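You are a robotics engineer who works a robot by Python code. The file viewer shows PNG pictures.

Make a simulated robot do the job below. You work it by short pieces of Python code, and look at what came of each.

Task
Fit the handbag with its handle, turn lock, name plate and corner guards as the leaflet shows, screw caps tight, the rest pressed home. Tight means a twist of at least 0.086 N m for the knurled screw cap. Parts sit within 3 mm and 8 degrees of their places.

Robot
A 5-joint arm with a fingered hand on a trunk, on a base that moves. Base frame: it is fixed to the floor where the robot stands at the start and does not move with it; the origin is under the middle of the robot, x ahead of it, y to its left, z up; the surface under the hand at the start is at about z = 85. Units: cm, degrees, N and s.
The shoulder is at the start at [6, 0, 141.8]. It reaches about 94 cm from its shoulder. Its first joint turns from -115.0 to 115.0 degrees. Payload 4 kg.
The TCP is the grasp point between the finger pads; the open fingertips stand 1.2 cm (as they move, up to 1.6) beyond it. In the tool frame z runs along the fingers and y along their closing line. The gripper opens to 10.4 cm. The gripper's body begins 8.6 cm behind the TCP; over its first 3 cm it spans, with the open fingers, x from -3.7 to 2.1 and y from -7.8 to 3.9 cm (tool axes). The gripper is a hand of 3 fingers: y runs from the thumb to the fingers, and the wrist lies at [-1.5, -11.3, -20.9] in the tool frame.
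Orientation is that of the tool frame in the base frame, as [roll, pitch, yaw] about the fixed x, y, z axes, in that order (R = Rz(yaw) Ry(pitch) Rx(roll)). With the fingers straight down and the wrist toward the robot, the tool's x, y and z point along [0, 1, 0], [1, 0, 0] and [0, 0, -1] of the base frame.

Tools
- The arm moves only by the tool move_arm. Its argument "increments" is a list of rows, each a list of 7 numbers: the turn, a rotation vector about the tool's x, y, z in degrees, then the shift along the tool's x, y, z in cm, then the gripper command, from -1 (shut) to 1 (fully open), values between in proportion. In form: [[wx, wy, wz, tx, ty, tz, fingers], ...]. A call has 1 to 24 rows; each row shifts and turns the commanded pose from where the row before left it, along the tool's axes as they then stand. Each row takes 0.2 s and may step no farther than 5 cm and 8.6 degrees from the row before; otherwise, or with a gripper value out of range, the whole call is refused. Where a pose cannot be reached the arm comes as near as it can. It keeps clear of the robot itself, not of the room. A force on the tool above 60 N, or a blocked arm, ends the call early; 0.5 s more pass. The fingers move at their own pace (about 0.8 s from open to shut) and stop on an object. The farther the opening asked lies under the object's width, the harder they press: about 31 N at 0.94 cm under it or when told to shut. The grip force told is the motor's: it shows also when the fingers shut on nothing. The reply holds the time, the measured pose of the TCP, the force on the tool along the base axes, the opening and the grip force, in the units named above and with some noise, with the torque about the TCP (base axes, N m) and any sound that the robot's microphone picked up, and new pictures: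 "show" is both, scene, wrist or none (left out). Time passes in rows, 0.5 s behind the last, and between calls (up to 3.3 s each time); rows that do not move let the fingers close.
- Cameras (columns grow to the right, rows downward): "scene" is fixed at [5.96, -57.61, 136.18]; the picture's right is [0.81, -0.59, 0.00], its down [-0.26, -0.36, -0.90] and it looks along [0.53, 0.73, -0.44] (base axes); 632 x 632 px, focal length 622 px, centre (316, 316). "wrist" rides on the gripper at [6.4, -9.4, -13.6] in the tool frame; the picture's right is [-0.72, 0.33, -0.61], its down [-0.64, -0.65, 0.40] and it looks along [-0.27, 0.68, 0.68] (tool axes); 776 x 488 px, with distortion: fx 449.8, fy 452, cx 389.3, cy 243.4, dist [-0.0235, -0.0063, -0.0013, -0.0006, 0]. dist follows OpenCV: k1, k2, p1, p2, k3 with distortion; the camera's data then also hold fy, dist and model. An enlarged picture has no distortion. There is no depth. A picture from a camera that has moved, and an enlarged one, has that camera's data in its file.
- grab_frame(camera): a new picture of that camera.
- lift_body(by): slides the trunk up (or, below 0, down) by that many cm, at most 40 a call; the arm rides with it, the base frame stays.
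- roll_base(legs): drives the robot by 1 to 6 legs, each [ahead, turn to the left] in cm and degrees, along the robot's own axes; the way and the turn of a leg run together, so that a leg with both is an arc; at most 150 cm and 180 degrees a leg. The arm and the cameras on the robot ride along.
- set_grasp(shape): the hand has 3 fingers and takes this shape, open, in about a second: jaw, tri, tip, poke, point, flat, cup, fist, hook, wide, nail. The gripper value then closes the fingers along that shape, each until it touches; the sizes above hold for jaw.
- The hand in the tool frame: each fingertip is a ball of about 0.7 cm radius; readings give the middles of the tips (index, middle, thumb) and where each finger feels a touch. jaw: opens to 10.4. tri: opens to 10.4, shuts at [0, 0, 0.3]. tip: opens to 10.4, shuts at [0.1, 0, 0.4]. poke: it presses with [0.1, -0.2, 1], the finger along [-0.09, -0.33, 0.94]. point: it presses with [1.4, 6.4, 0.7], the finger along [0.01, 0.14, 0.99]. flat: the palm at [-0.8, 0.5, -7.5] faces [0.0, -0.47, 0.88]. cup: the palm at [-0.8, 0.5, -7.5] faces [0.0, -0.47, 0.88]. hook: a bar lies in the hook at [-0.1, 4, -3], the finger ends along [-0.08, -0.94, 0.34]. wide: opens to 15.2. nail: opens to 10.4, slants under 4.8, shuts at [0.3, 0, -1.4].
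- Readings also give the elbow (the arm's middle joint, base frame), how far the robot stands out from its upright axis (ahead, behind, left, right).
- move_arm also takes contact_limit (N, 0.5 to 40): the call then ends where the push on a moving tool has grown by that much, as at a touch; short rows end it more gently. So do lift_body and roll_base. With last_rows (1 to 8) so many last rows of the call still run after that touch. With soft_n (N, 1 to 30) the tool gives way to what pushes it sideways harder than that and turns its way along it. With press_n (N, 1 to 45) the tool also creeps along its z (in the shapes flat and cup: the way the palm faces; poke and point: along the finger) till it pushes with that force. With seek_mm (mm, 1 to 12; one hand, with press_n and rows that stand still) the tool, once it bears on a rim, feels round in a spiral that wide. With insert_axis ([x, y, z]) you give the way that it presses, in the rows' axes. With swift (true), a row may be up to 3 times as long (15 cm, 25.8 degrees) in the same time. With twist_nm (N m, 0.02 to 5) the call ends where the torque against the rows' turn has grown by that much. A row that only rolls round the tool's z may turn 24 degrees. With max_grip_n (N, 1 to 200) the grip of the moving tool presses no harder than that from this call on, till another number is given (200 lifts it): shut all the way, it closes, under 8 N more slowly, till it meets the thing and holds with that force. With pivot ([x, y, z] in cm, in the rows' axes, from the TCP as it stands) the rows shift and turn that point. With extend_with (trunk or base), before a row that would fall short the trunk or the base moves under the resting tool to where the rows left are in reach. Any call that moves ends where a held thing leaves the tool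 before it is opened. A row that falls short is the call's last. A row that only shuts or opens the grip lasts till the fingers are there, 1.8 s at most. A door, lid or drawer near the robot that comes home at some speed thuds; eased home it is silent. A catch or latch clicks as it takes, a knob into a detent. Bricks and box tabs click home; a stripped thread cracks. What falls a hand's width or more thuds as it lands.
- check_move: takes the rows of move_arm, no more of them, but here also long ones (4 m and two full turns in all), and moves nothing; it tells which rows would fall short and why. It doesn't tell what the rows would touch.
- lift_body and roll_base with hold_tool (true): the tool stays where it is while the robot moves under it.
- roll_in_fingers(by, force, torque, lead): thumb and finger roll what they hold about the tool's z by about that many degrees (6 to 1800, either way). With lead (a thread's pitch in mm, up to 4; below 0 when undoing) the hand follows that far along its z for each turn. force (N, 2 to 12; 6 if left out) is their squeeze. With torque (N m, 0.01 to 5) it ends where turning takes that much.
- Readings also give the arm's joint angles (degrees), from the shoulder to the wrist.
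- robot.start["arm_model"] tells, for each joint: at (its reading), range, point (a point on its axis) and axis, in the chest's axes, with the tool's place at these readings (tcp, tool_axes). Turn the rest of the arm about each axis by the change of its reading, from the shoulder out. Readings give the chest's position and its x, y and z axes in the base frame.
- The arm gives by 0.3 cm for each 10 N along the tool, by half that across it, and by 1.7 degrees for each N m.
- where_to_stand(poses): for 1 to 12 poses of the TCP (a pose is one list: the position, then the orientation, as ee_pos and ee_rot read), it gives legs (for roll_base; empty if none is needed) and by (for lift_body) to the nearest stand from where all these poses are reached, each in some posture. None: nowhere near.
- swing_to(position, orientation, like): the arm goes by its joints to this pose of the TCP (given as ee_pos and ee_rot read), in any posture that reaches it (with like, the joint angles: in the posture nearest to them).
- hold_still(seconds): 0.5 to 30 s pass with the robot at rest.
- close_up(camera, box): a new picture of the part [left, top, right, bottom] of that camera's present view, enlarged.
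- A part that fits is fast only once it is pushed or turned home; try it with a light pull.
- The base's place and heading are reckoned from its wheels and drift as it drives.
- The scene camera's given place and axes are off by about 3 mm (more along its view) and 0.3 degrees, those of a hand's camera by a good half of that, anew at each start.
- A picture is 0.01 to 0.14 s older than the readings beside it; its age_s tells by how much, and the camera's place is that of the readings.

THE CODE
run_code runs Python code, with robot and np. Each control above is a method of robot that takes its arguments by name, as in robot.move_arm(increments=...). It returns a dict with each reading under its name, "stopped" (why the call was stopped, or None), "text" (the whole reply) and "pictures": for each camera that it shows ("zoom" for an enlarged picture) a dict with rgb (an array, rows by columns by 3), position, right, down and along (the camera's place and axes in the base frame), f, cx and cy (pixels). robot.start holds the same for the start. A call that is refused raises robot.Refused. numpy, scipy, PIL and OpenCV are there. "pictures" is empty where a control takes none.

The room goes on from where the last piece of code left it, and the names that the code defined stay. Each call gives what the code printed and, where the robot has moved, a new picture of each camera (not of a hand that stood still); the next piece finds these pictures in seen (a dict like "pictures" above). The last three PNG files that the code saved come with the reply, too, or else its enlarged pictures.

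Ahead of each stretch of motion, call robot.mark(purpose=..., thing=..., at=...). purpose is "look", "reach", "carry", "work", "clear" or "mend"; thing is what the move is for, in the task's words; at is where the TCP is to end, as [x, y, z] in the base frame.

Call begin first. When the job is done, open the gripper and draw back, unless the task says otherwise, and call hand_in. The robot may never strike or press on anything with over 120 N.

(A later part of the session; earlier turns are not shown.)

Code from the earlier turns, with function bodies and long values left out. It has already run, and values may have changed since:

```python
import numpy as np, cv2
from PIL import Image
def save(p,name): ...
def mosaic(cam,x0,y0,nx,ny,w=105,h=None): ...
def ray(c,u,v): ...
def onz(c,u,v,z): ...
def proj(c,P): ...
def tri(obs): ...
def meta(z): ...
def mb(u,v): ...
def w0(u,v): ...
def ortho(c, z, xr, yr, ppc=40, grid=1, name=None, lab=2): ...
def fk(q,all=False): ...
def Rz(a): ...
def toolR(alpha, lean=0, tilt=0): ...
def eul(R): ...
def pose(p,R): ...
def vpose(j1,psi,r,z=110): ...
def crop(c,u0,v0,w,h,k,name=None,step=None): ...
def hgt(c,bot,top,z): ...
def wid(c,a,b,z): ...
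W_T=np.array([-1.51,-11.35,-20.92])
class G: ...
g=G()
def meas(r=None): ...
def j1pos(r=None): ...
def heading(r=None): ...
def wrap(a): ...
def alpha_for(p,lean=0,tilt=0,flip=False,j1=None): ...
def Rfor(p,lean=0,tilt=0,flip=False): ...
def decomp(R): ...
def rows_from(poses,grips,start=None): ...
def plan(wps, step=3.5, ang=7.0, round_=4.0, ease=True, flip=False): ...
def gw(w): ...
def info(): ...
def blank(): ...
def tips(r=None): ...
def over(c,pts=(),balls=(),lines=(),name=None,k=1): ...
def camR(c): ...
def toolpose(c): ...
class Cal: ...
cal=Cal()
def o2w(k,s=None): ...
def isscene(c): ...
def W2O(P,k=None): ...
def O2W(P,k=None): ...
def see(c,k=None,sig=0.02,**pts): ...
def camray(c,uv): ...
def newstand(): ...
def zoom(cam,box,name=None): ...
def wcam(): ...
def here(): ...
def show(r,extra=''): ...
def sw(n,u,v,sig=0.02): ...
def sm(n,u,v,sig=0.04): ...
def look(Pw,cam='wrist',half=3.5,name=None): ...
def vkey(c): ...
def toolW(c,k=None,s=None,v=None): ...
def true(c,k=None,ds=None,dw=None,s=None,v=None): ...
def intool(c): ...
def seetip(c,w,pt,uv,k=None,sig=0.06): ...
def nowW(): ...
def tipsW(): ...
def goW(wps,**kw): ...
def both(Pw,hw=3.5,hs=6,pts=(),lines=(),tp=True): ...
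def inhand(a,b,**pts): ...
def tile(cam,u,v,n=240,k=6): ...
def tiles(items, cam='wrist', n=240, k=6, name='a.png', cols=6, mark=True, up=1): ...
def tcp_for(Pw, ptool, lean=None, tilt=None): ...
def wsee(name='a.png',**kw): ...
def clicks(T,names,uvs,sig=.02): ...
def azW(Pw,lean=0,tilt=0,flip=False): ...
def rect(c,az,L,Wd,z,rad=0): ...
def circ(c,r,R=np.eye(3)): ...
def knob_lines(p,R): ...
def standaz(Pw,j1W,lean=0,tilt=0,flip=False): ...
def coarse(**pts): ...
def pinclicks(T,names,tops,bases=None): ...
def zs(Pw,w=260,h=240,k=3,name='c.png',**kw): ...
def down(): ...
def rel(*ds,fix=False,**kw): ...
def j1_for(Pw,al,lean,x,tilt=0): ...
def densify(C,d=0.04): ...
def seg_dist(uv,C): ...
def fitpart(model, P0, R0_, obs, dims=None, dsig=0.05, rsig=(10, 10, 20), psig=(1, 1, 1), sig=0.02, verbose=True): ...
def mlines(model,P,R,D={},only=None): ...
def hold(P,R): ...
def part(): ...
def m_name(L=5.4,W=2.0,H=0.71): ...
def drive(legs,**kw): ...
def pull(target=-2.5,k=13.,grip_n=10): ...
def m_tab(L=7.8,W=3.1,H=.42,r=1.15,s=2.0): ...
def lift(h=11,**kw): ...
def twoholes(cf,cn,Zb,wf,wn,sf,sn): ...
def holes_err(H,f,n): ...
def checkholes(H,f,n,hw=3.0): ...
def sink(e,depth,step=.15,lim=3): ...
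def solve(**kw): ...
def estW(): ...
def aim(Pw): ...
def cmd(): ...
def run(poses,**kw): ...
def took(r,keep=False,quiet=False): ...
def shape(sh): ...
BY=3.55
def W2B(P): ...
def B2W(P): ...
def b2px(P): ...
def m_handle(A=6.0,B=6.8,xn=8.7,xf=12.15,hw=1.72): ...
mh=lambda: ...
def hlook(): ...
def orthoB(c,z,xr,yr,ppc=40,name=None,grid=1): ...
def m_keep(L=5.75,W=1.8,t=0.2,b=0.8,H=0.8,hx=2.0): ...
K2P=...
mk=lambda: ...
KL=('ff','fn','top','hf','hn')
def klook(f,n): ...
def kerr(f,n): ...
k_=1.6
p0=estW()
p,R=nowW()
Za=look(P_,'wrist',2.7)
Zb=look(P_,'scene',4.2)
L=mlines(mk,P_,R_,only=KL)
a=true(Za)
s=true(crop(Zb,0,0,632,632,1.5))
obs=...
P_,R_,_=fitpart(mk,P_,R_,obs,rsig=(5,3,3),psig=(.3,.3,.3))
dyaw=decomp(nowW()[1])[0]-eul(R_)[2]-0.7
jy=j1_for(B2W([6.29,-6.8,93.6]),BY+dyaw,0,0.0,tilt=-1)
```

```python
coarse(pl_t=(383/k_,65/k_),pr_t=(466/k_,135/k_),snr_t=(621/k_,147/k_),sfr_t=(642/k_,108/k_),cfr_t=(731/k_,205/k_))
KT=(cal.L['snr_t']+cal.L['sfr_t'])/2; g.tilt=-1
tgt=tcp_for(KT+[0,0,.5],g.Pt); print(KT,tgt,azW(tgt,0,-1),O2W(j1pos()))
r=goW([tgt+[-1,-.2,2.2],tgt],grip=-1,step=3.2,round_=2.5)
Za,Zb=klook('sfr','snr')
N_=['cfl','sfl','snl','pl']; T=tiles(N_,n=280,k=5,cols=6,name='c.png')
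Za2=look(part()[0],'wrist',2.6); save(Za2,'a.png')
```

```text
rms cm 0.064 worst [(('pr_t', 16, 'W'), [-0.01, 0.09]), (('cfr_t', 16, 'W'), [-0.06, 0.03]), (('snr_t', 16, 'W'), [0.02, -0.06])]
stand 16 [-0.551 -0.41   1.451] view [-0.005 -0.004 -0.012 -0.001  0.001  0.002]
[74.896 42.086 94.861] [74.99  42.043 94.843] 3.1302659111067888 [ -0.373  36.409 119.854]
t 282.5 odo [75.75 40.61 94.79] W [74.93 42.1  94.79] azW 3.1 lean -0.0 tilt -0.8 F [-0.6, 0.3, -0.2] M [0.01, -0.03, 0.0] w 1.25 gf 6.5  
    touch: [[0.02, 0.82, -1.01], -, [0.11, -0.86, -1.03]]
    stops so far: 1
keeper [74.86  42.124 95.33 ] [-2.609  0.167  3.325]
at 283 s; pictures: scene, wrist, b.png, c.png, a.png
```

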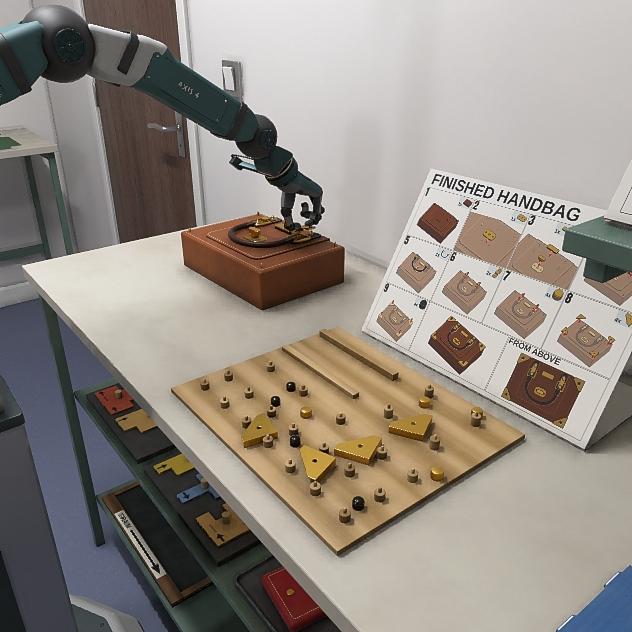

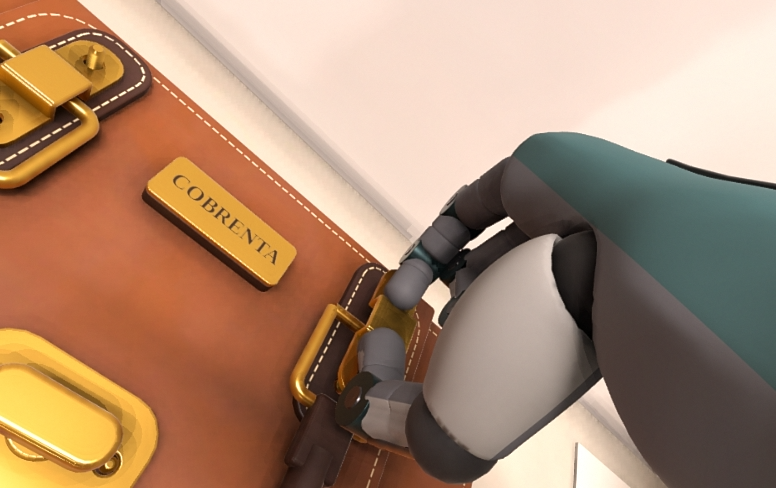

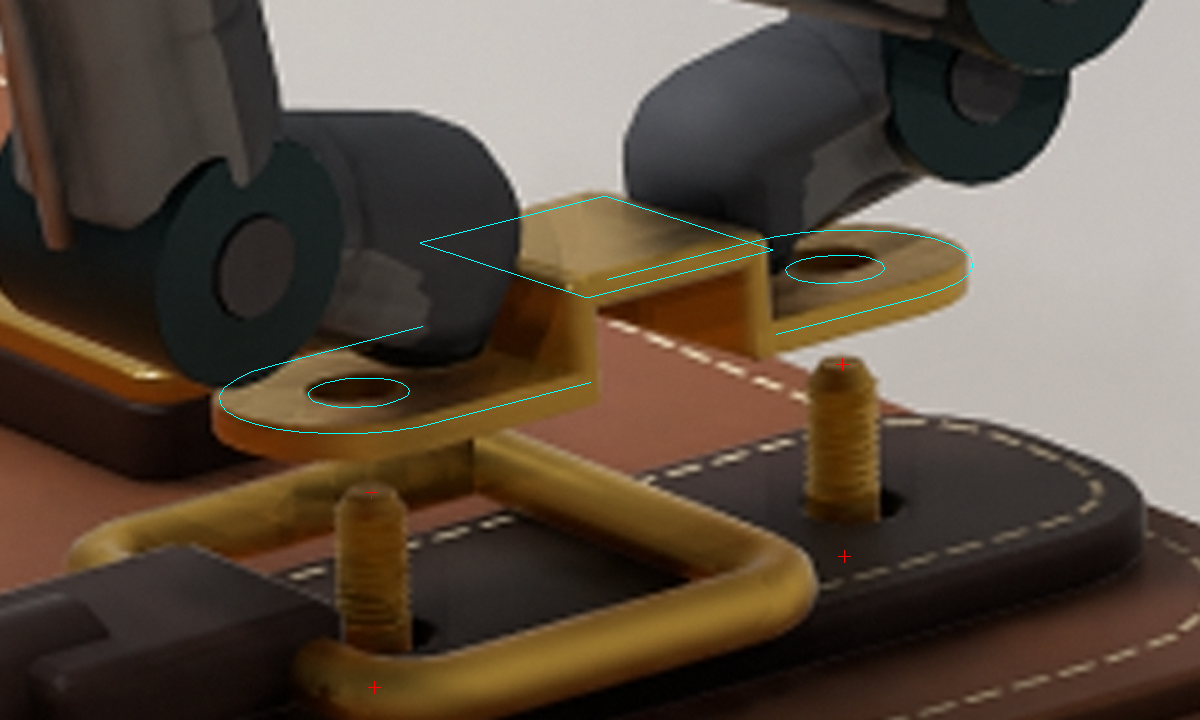

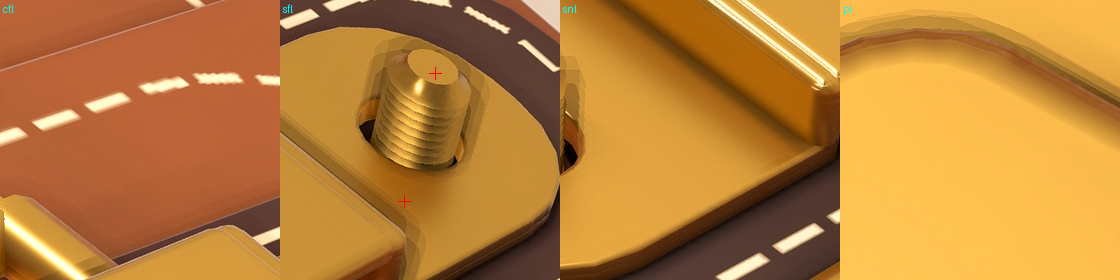

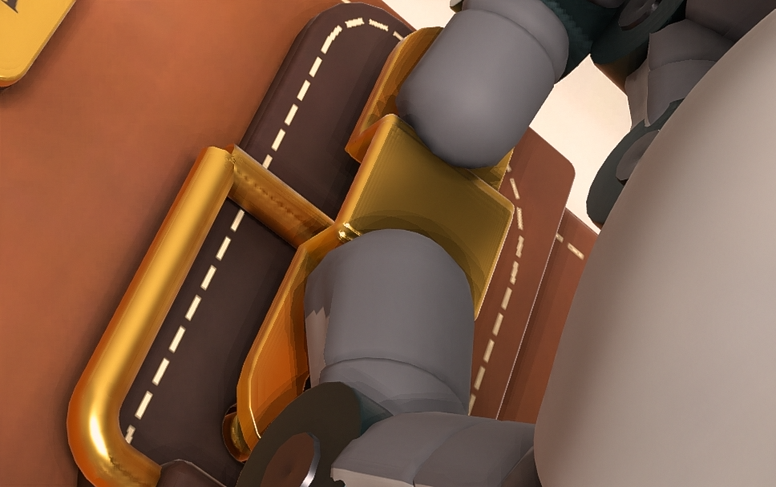

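```python
pinclicks(T,N_,[None,(433,67),None,None]); 
Tp=tiles(['pr'],n=240,k=6,name='c.png'); solve(only=cal.k)
a=true(Za2); s=true(Zb); P_,R_=part()
obs=[(s,'cn',[(355,391)]),(s,'cf',[(831,260)]),(s,'fn',[(500,397),(400,422),(300,429),(215,405)]),(s,'ff',[(850,298),(930,279),(968,254),(880,224)]),(s,'top',[(680,252),(560,199),(700,214)]),
     (a,'top',[(366,170),(498,262),(490,184)]),(a,'fn',[(280,310),(251,385)]),(a,'ff',[(382,80)])]
P_,R_,_=fitpart(mk,P_,R_,obs,rsig=(8,3,3),psig=(.3,.3,.3)); hold(P_,R_)
L=mlines(mk,P_,R_,only=KL); over(a,lines=L,name='a.png'); over(s,lines=L,name='b.png')
e=kerr('sfr','snr')
```

```text
rms cm 0.000 worst [(('sfl_t', 16, 'W'), [-0.0, 0.0])]
stand 16 [-0.618 -0.19   1.24 ] view [-0.006 -0.002 -0.006 -0.001  0.     0.001]
fit P [74.809 42.101 95.397] rpy [-4.684 -0.511  3.517] {} rms 0.019 max 0.052 sd [0.014 0.014 0.008 0.702 0.207 0.356]
in hand [ 0.059 -0.077 -0.612] part rpy now [-4.684 -0.511  3.517] tool az 2.9
far [ 0.086 -0.003 -0.554] near [ 0.087 -0.026 -0.519]
at 283 s; pictures: c.png, a.png, b.png
```

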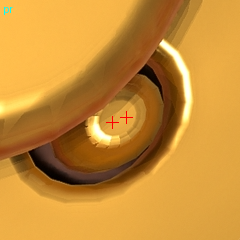

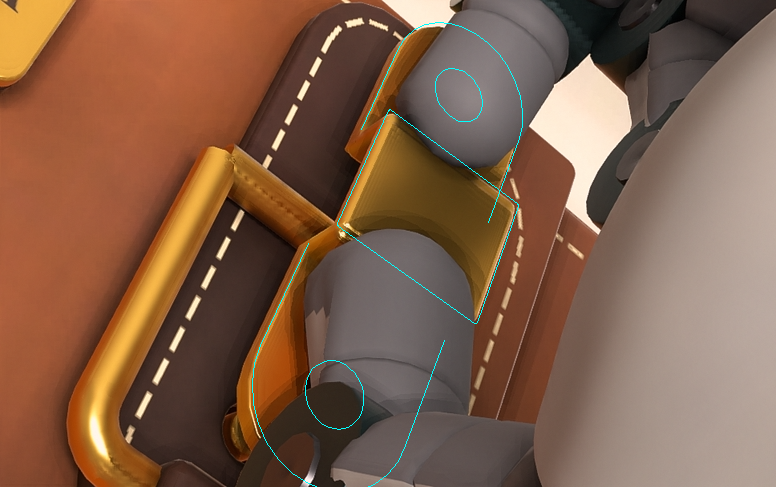

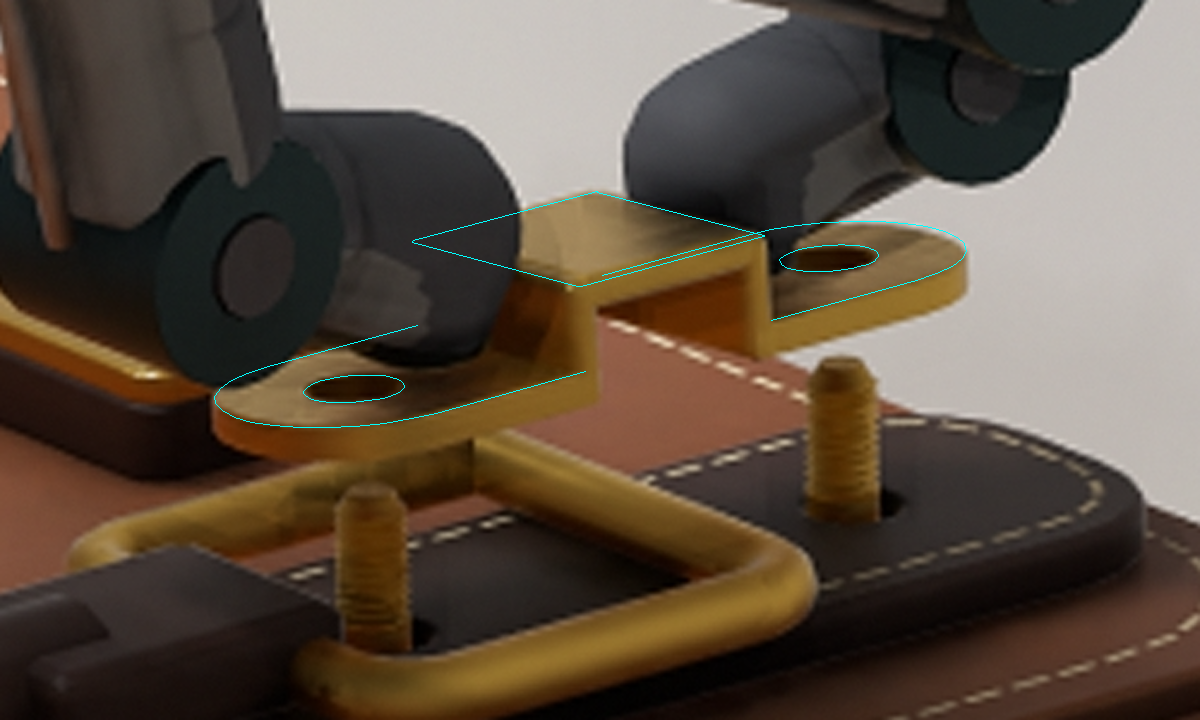

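```python
pinclicks(Tp,['pr'],[(121,119)]); solve(only=cal.k)
r=rel([e[0]+.04,e[1]-0.01,-0.25],*[[0,0,-.15]]*7,contact_limit=1.8,grip=-1)
Za,Zb=klook('sfr','snr')
```

```text
rms cm 0.001 worst [(('sfl_t', 16, 'W'), [-0.0, 0.0]), (('pr_t', 16, 'W'), [0.0, -0.0])]
stand 16 [-0.494 -0.466  1.463] view [-0.005 -0.005 -0.035 -0.006  0.     0.004]
t 284.5 odo [75.85 40.53 93.94] W [75.08 41.99 93.94] azW 3.2 lean -0.2 tilt -0.9 F [-0.5, 0.7, 0.2] M [0.01, -0.04, 0.0] w 1.25 gf 6.5 STOP: stopped in row 7: the force on the tool changed by as much as was asked; the commanded pose now lies on the row's line, as far along as the tool got 
    touch: [[-0.03, 0.91, -0.89], -, [0.07, -0.84, -1.07]]
    stops so far: 1
    stopped in row 7: the force on the tool changed by as much as was asked; the commanded pose now lies on the row's line, as far along as the tool got
keeper [74.991 42.044 94.553] [-4.797 -0.552  3.786]
at 284 s; pictures: scene, wrist, a.png, b.png
```

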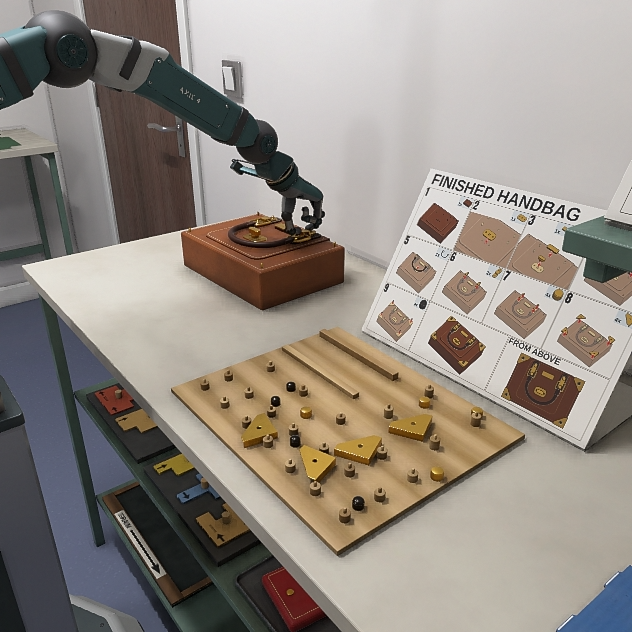

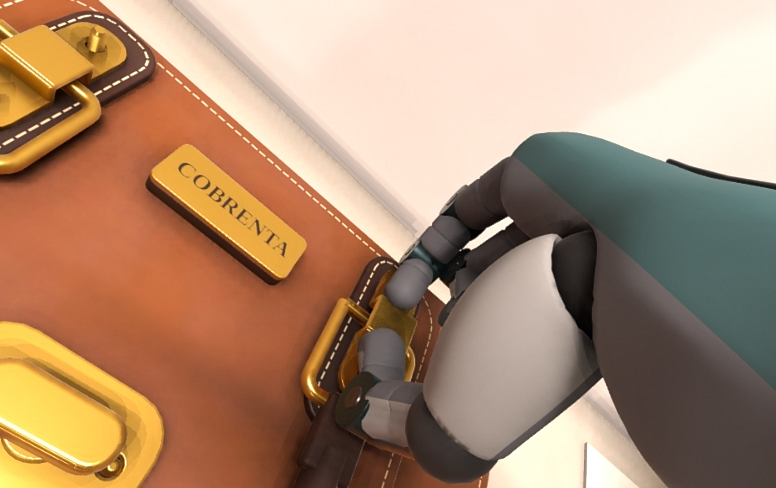

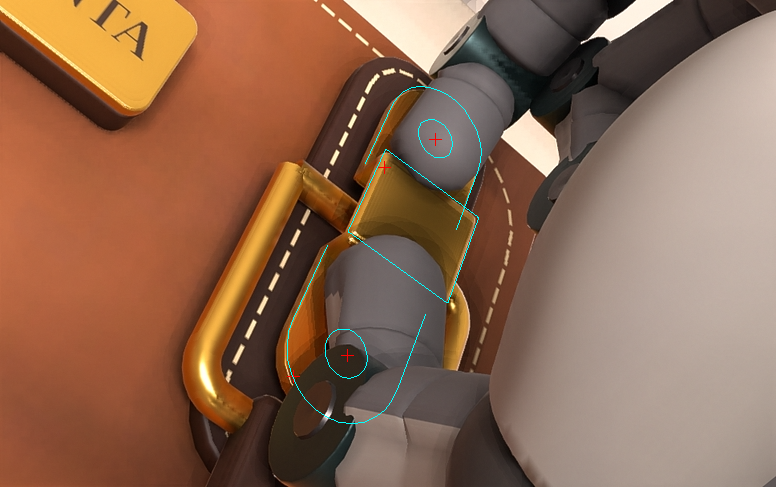

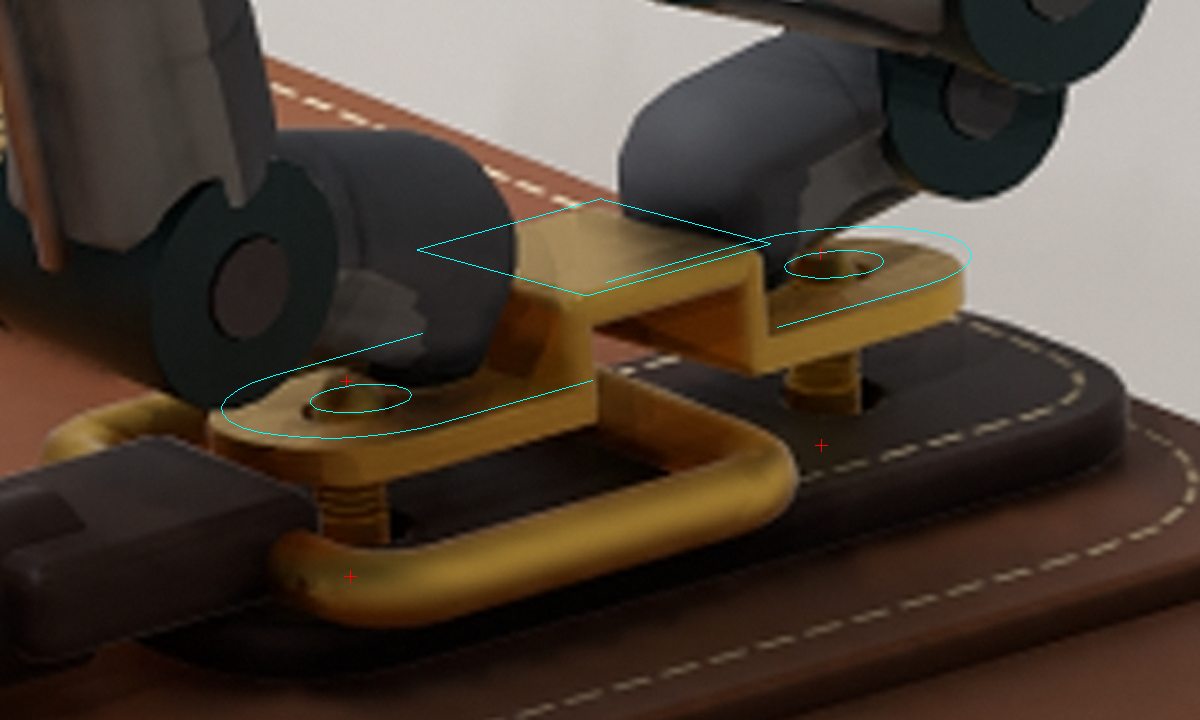

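```python
robot.mark(purpose='clear',thing='keeper',at=[74.9,42.1,95.5])
r=rel([0,0,0.03],[0,0,0],[0,0,0],[0,0,.3],[0,0,.6],[0,0,.6],grip=gw(1.85))
hold(KT*[1,1,0]+[0,0,93.91],Rz(BY))
Za,Zb=klook('sfr','snr')
```

```text
t 286.5 odo [75.84 40.61 95.51] W [75.07 42.07 95.51] azW 3.1 lean -0.1 tilt -0.9 F [0.3, -0.5, -0.3] M [-0.02, 0.0, -0.02] w 1.91 gf 0.1  
    stops so far: 1
in hand [ 0.089 -0.203  1.568] part rpy now [0.   0.   3.55] tool az 3.1
keeper [74.896 42.086 93.91 ] [0.   0.   3.55]
at 287 s; pictures: scene, wrist, a.png, b.png
```

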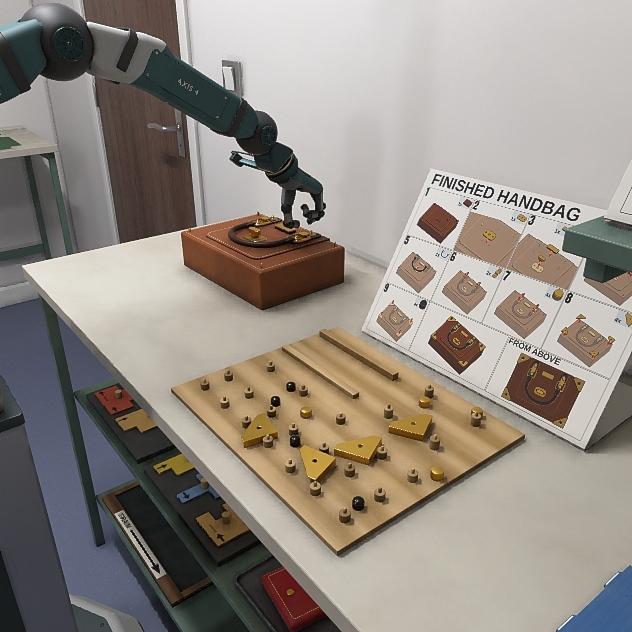

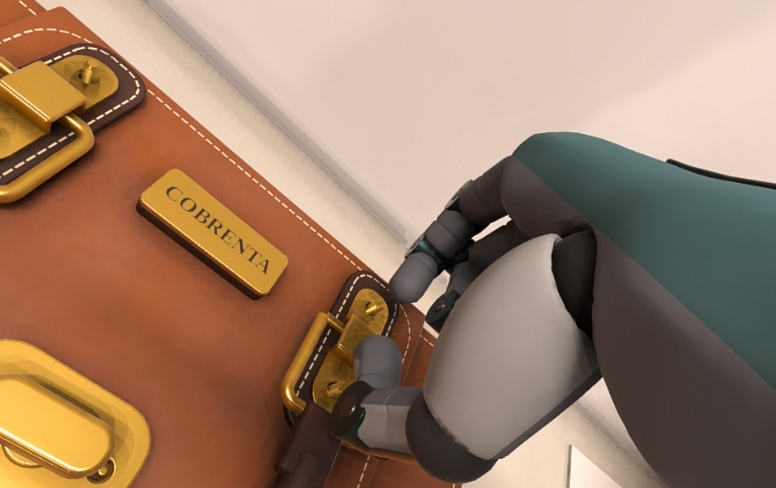

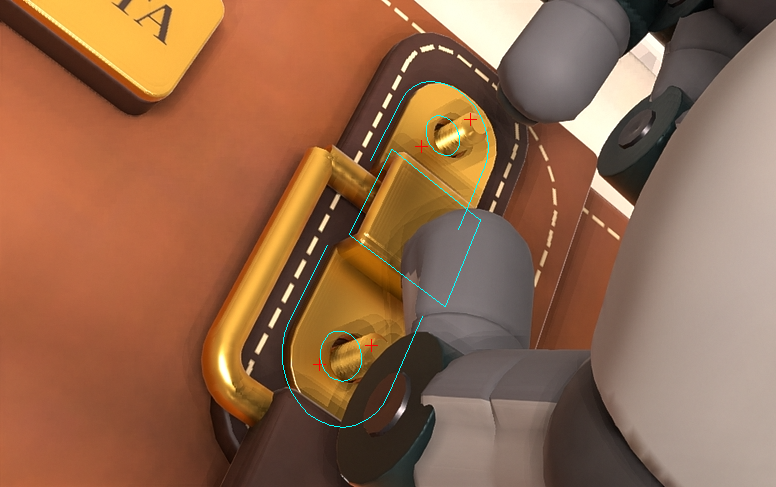

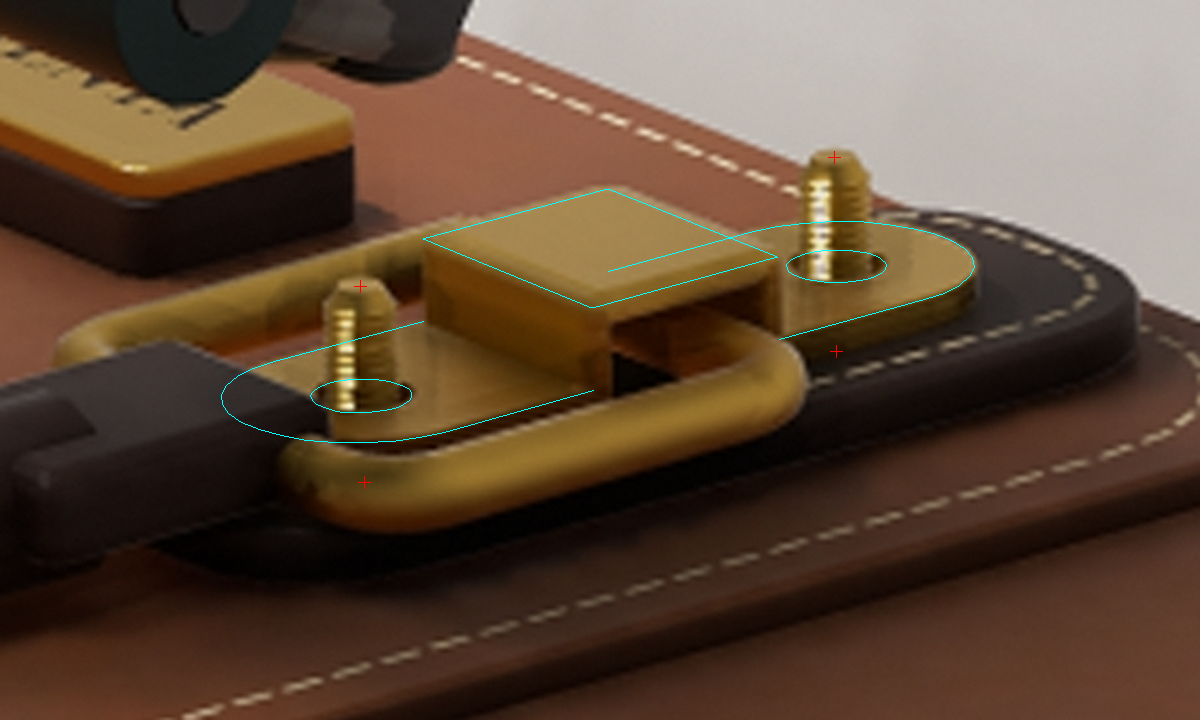

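```python
I=Image.new('RGB',(1280,640)); CZ={}
for i,n in enumerate(('gcap1','gcap2','gcap3','gcap4')):
    c=cal.L[n]; Z=look([c[0],c[1],86.5],'scene',5); u,v=proj(true(Z),[c[0],c[1],86.5]); Z=crop(Z,int(u-80),int(v-80),160,160,4 if i in(0,3) else 4); CZ[n]=Z
    L=[circ([c[0],c[1],85.93],.815),circ([c[0],c[1],86.83],.815),circ([c[0],c[1],86.98],.7)]
    im=over(true(Z),lines=L)
    if i in (0,3): I.paste(im,(640*(i//3),0))
I.save('a.png')
base=O2W(g.st['chest position']); print(base)
for hd in (60,45,30,0):
    J=base+Rz(hd)@[6,0,0]; out=[]
    for n in ('gcap1','gcap2','gcap3','gcap4','sfl_t','snl_t','sfr_t','snr_t','b1','b4','cfl_t','cnl_t'):
        P=cal.L[n]-[0,0,1.2]; al=standaz(P,J); Wp=P+toolR(al)@W_T; out.append('%s %.0f/%.1f'%(n,al,np.linalg.norm(Wp-J)))
    print(hd,np.round(J,1),out)
print(g.st['stands out'])
```

```text
[ -0.205  30.394 119.85 ]
60 [  2.8  35.6 119.8] ['gcap1 -41/46.2', 'gcap2 -38/62.3', 'gcap3 -40/69.0', 'gcap4 -50/63.2', 'sfl_t 14/64.8', 'snl_t 15/60.9', 'sfr_t 4/63.2', 'snr_t 4/59.3', 'b1 -34/44.1', 'b4 -56/55.3', 'cfl_t 19/67.1', 'cnl_t 23/50.3']
45 [  4.   34.6 119.8] ['gcap1 -41/44.7', 'gcap2 -38/60.8', 'gcap3 -40/67.4', 'gcap4 -50/61.6', 'sfl_t 15/63.9', 'snl_t 16/60.0', 'sfr_t 5/62.1', 'snr_t 5/58.1', 'b1 -34/42.6', 'b4 -56/53.8', 'cfl_t 20/66.3', 'cnl_t 25/49.6']
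30 [  5.   33.4 119.8] ['gcap1 -41/43.3', 'gcap2 -38/59.3', 'gcap3 -39/65.9', 'gcap4 -50/60.1', 'sfl_t 16/63.3', 'snl_t 17/59.5', 'sfr_t 6/61.3', 'snr_t 6/57.3', 'b1 -33/41.2', 'b4 -56/52.3', 'cfl_t 21/65.9', 'cnl_t 26/49.3']
0 [  5.8  30.4 119.8] ['gcap1 -39/40.9', 'gcap2 -36/57.0', 'gcap3 -38/63.5', 'gcap4 -49/57.4', 'sfl_t 19/63.5', 'snl_t 20/59.7', 'sfr_t 8/60.9', 'snr_t 9/57.0', 'b1 -31/39.1', 'b4 -55/49.5', 'cfl_t 23/66.3', 'cnl_t 29/50.1']
[28.6, 28.6, 32.6, 81.4]
at 287 s; pictures: a.png
```

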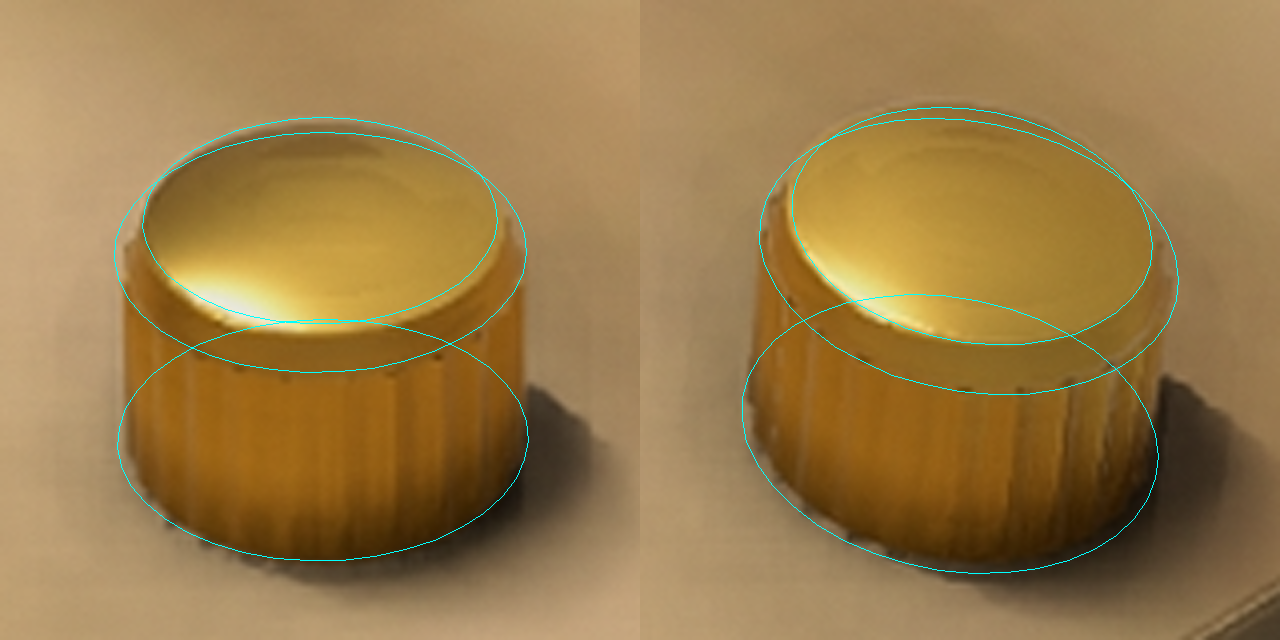

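```python
robot.mark(purpose='reach',thing='knurled screw cap',at=[60.7,-7.6,85.7])
g.lean=0; g.tilt=0
p0=estW(); J=O2W(j1pos())
r=goW([p0+[-.5,0,2.2],J*[1,1,0]+Rz(5.5)@[58,0,0]+[0,0,98]],step=3.5,round_=2.5)
r=drive([(0,-42)])
over(true(g.cam),pts=[cal.L[n] for n in ('p1','p3','p_knob','rail_t3','rail_b','board_fl','pm','gcap2','pn','p_far','lp_c','gcap1')],name='a.png',k=1.6)
```

```text
t 288.6 odo [58.26 40.96 97.99] W [57.49 41.98 97.99] azW 3.9 lean 0.1 tilt 0.1 F [0.4, -0.1, 0.3] M [0.0, -0.01, 0.0] w 1.91 gf 0.0  
    stops so far: 1
t 291.0 odo [50.73  0.67 97.91] W [50.38  0.45 97.91] azW -38.1 lean 0.0 tilt 0.2 F [-0.3, 0.2, -0.2] M [-0.05, -0.01, -0.02] w 1.91 gf 0.1  
    stops so far: 1
   J1 W [  3.728  34.926 119.85 ] base W [-0.205 30.394] heading W 49.04
at 291 s; pictures: scene, wrist, a.png
```

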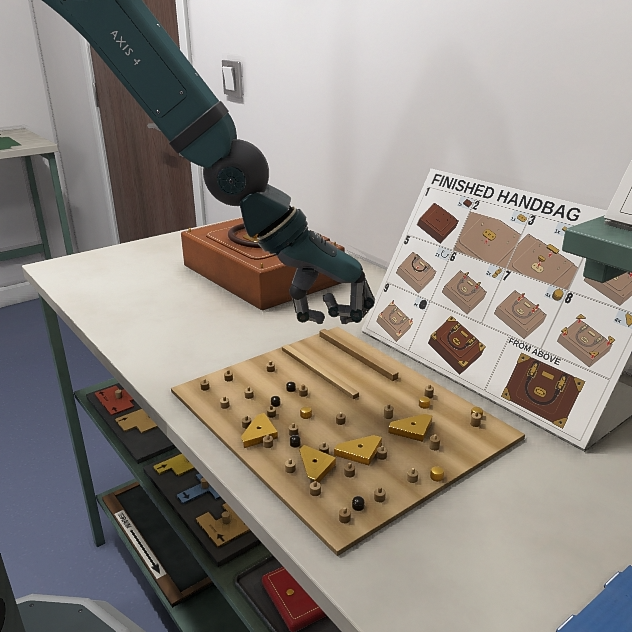

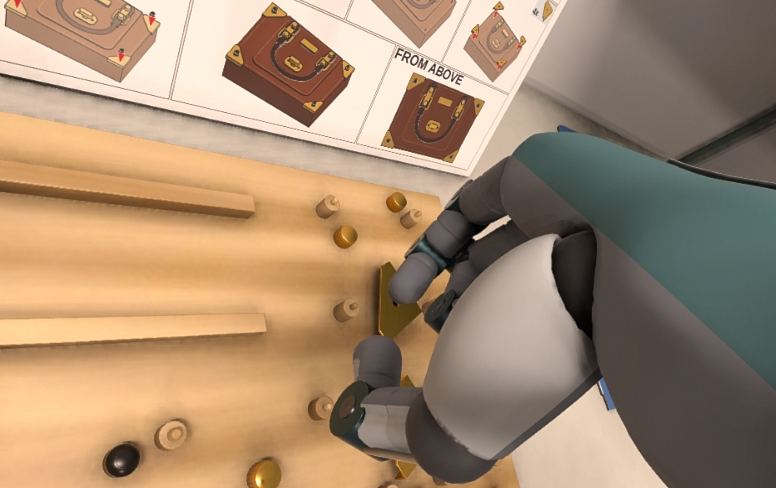

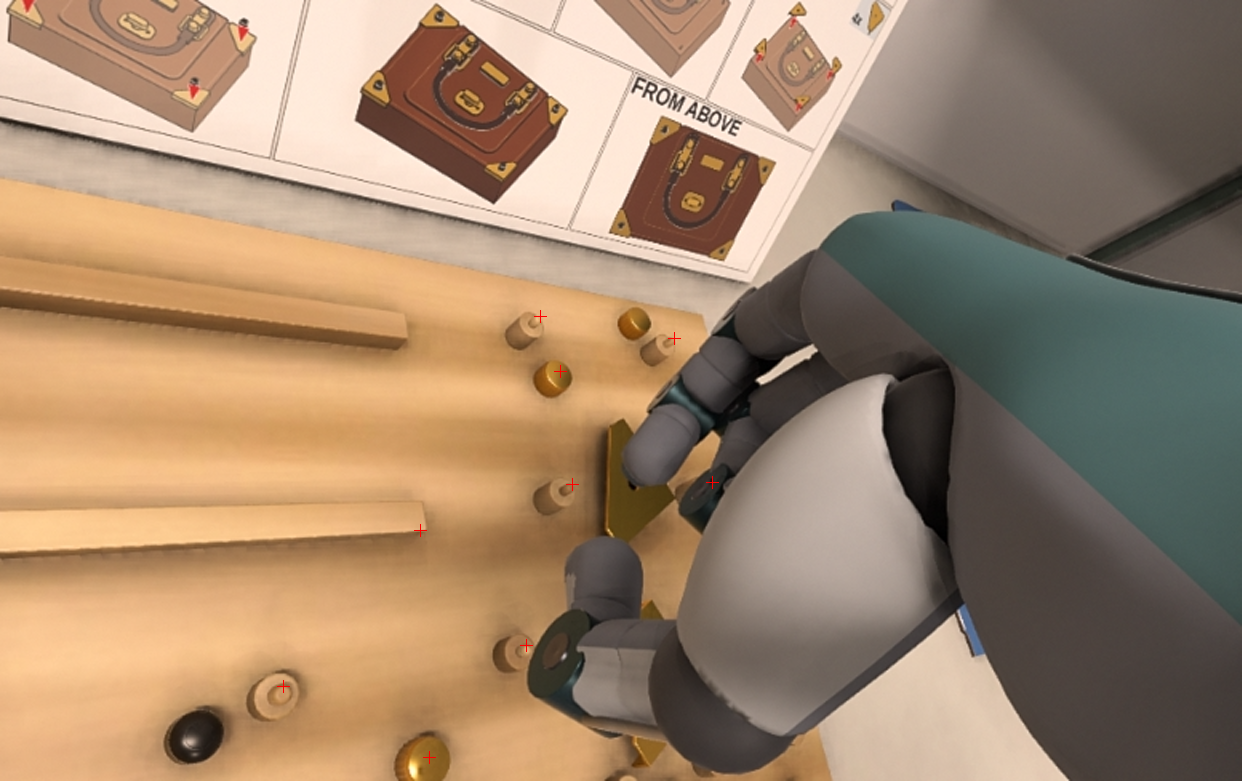

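```python
N_=['p1','p3','p_knob','pm','p_far','gcap1','gcap2','gcap3']
T=tiles(N_,n=240,k=6,cols=4,name='c.png')
```

```text
at 291 s; pictures: c.png
```

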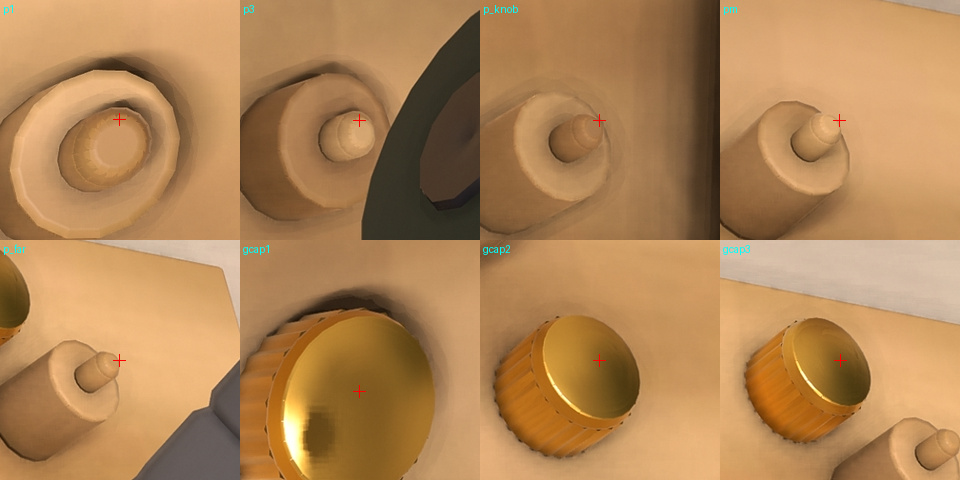

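```python
clicks(T,N_,[(118,143),(362,134),(588,132),(826,124),(108,362),(362,405),(591,367),(833,362)],sig=.035); solve(only=cal.k)
CC=np.array([0.2,-0.07,-1.0])
def cap0(n): return cal.L[n]*[1,1,0]+[0,0,85.93]
def m_cap(r=.815,h=.9,rt=.7,H=1.04): return dict(bot=circ([0,0,0],r),sh=circ([0,0,h],r),top=circ([0,0,H],rt),ct=np.array([0,0,H]))
tgt=tcp_for(cap0('gcap2')+[0,0,2.9],CC); print(tgt,azW(tgt))
r=goW([tgt+[-.6,.5,2.5],tgt],grip=gw(2.0),step=3.2,round_=2.5,max_grip_n=6)
print(g.st['fingertips'])
a,b=both(cap0('gcap2')+[0,0,1.4],3.2,5,lines=mlines(m_cap,cap0('gcap2'),np.eye(3)))
N_=['pm','p_knob','p_far']; T=tiles(N_,n=240,k=5,cols=4,name='c.png')
```

```text
rms cm 0.041 worst [(('p_knob', 17, 'W'), [0.06, -0.04]), (('p3', 17, 'W'), [-0.05, -0.02]), (('pm', 17, 'W'), [0.03, 0.04])]
stand 17 [-0.095 -0.029 -0.242] view [ 0.004  0.004  0.069 -0.006 -0.012 -0.006]
[60.667 -7.769 87.83 ] -38.55363646948552
t 293.1 odo [60.93 -7.41 87.85] W [60.67 -7.69 87.85] azW -38.6 lean -0.0 tilt 0.1 F [0.2, 0.3, -0.8] M [0.0, 0.01, -0.01] w 1.91 gf 0.0  
    stops so far: 1
[[0.27, 1.72, -1.49], [-0.84, -0.32, -4.71], [0.16, -1.74, -1.43]]
at 293 s; pictures: scene, wrist, a.png, b.png, c.png
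```

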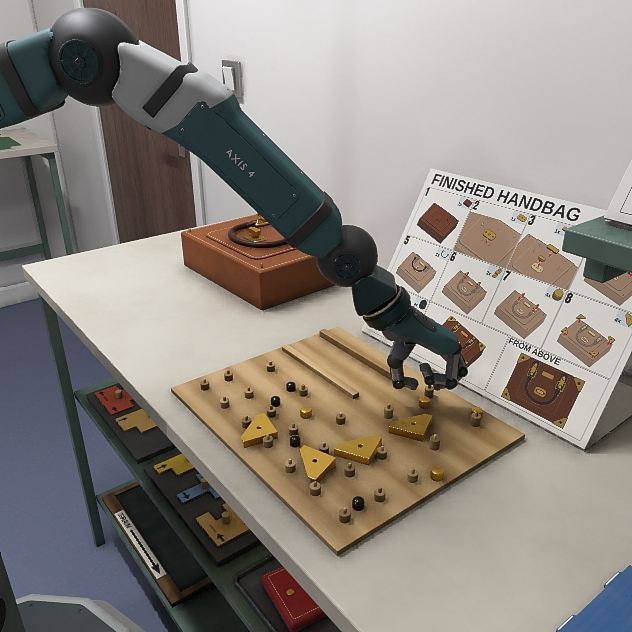

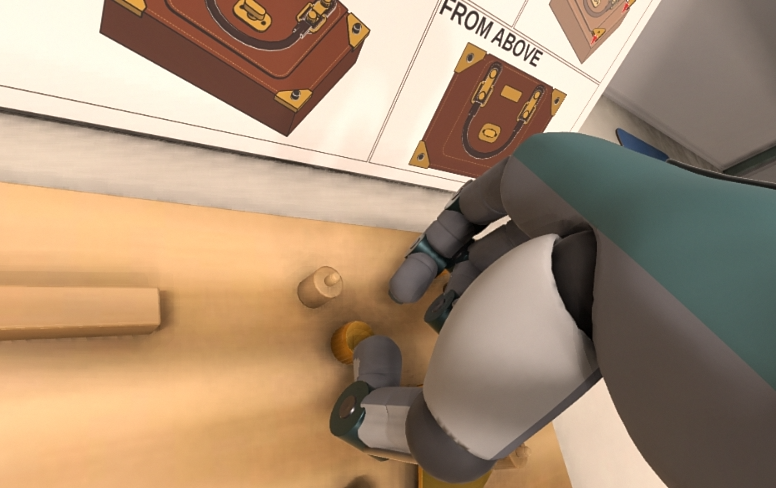

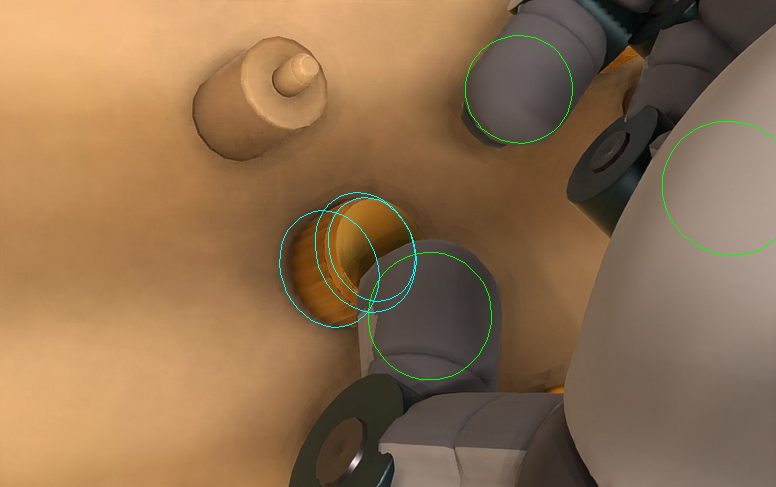

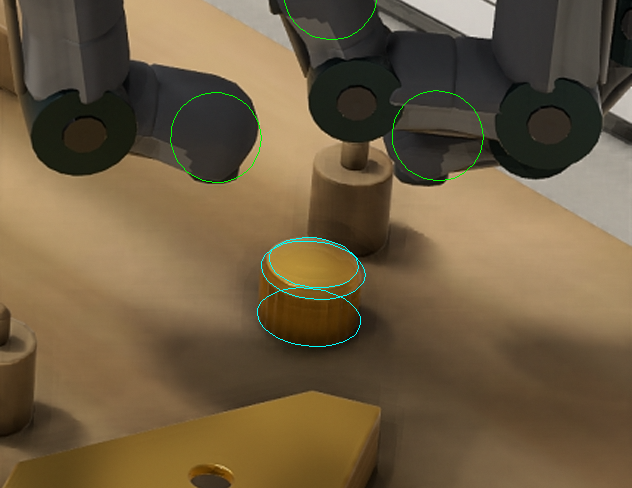

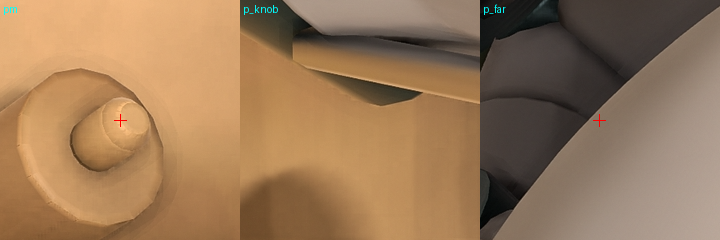

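```python
clicks(T,N_,[(128,118),None,None],sig=.04); solve(only=cal.k)
CB=np.array([0.22,-0.05,-1.45])  # middle between the balls
tgt=tcp_for(cap0('gcap2')+[0,0,1.05],CB); d=tgt-estW(); print(d)
r=rel([d[0]*.6,d[1]*.6,-.5],[d[0]*.4,d[1]*.4,-.9],[0,0,(d[2]+1.4)*.7],[0,0,(d[2]+1.4)*.3],[0,0,0])
a,b=both(cap0('gcap2')+[0,0,1.0],2.6,5,lines=mlines(m_cap,cap0('gcap2'),np.eye(3)))
```

```text
rms cm 0.039 worst [(('p_knob', 17, 'W'), [0.06, -0.04]), (('p3', 17, 'W'), [-0.05, -0.02]), (('pm', 17, 'W'), [0.03, 0.04])]
stand 17 [-0.108 -0.016 -0.24 ] view [-0.011  0.014 -0.014 -0.     0.     0.001]
[-0.011 -0.112 -2.305]
t 294.2 odo [61.06 -7.52 85.4 ] W [60.79 -7.79 85.4 ] azW -38.7 lean -0.0 tilt 0.0 F [0.5, 0.2, 0.2] M [-0.04, 0.01, 0.01] w 1.91 gf 0.1  
    stops so far: 1
at 294 s; pictures: scene, wrist, a.png, b.png
```

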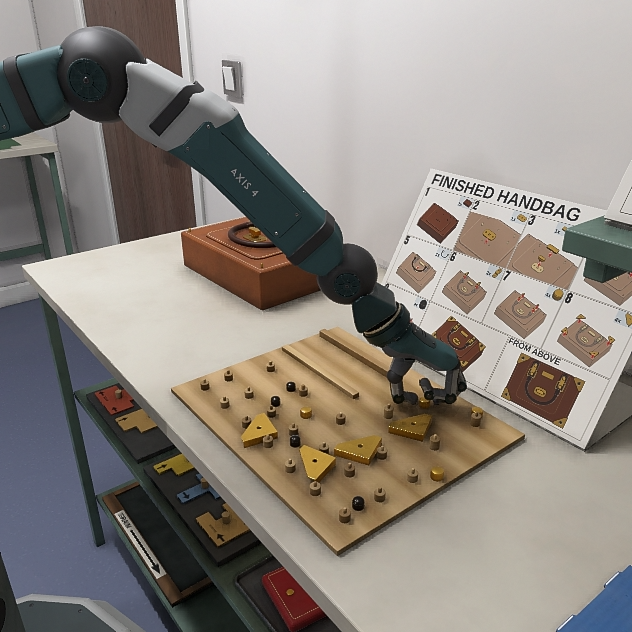

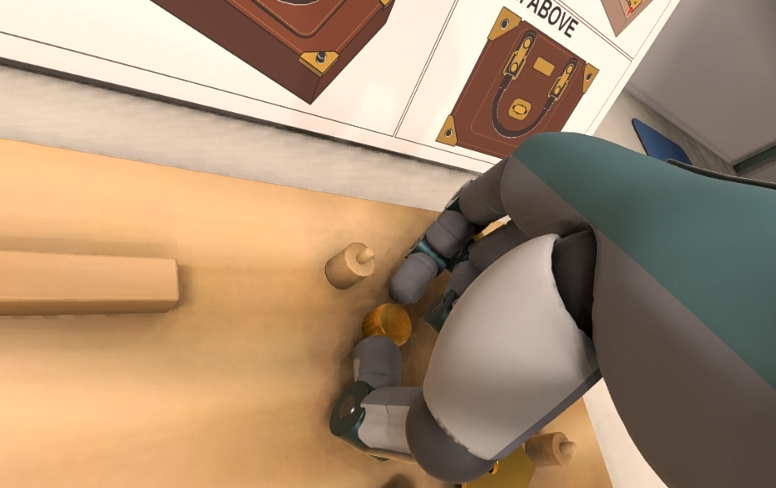

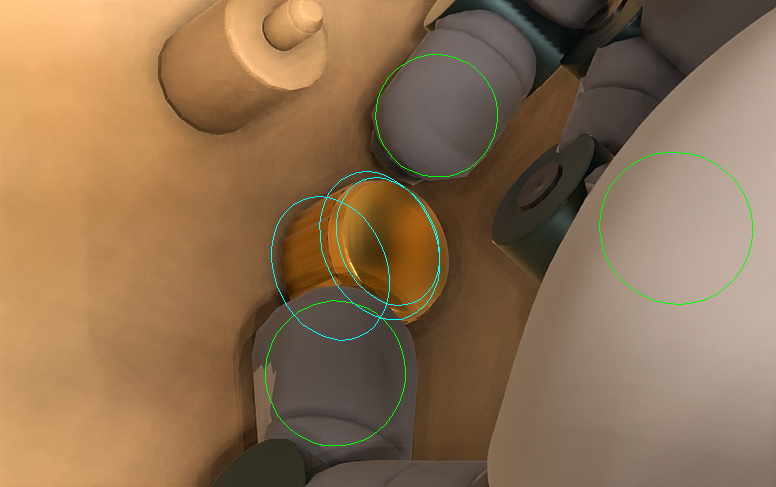

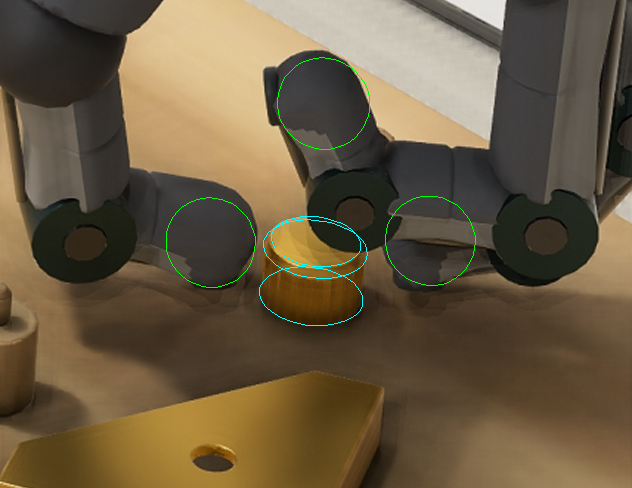

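```python
p,R=nowW(); d=R@[-0.06,-0.12,0]
r=rel(d,[0,0,0],[0,0,0],grip=[g.grip,-1,-1],max_grip_n=6)
print(g.st['fingertips'])
robot.mark(purpose='carry',thing='knurled screw cap',at=[76.9,42.0,93.9])
r=rel([0,0,.25],[0,0,.45],[0,0,.7],grip=-1,max_grip_n=6)
print(g.st['fingertips'])
p,R=nowW(); P_=p+R@[.2,-.0,-.45]
a,b=both(P_+[0,0,1.0],2.4,5,lines=mlines(m_cap,P_,np.eye(3)),tp=False)
```

```text
t 295.7 odo [60.89 -7.7  85.33] W [60.62 -7.97 85.33] azW -38.7 lean -0.0 tilt 0.0 F [-0.4, 0.8, 0.9] M [0.01, -0.01, -0.03] w 1.15 gf 6.0  
    mean force: [0.08, -0.04, 0.63]
    touch: [[0.26, 0.71, -1.26], -, [0.31, -0.8, -1.49]]
    stops so far: 1
[[0.35, 1.09, -1.43], [-0.82, -0.43, -5.35], [0.29, -1.39, -1.52]]
t 296.7 odo [60.75 -7.56 86.84] W [60.48 -7.83 86.84] azW -38.7 lean -0.1 tilt 0.1 F [0.6, 0.2, 0.6] M [-0.01, 0.03, 0.0] w 1.14 gf 5.7  
    touch: [[0.4, 0.69, -1.24], -, [0.39, -0.76, -1.53]]
    stops so far: 1
[[0.35, 1.09, -1.43], [-0.75, -0.33, -5.83], [0.29, -1.39, -1.52]]
at 297 s; pictures: scene, wrist, a.png, b.png
```

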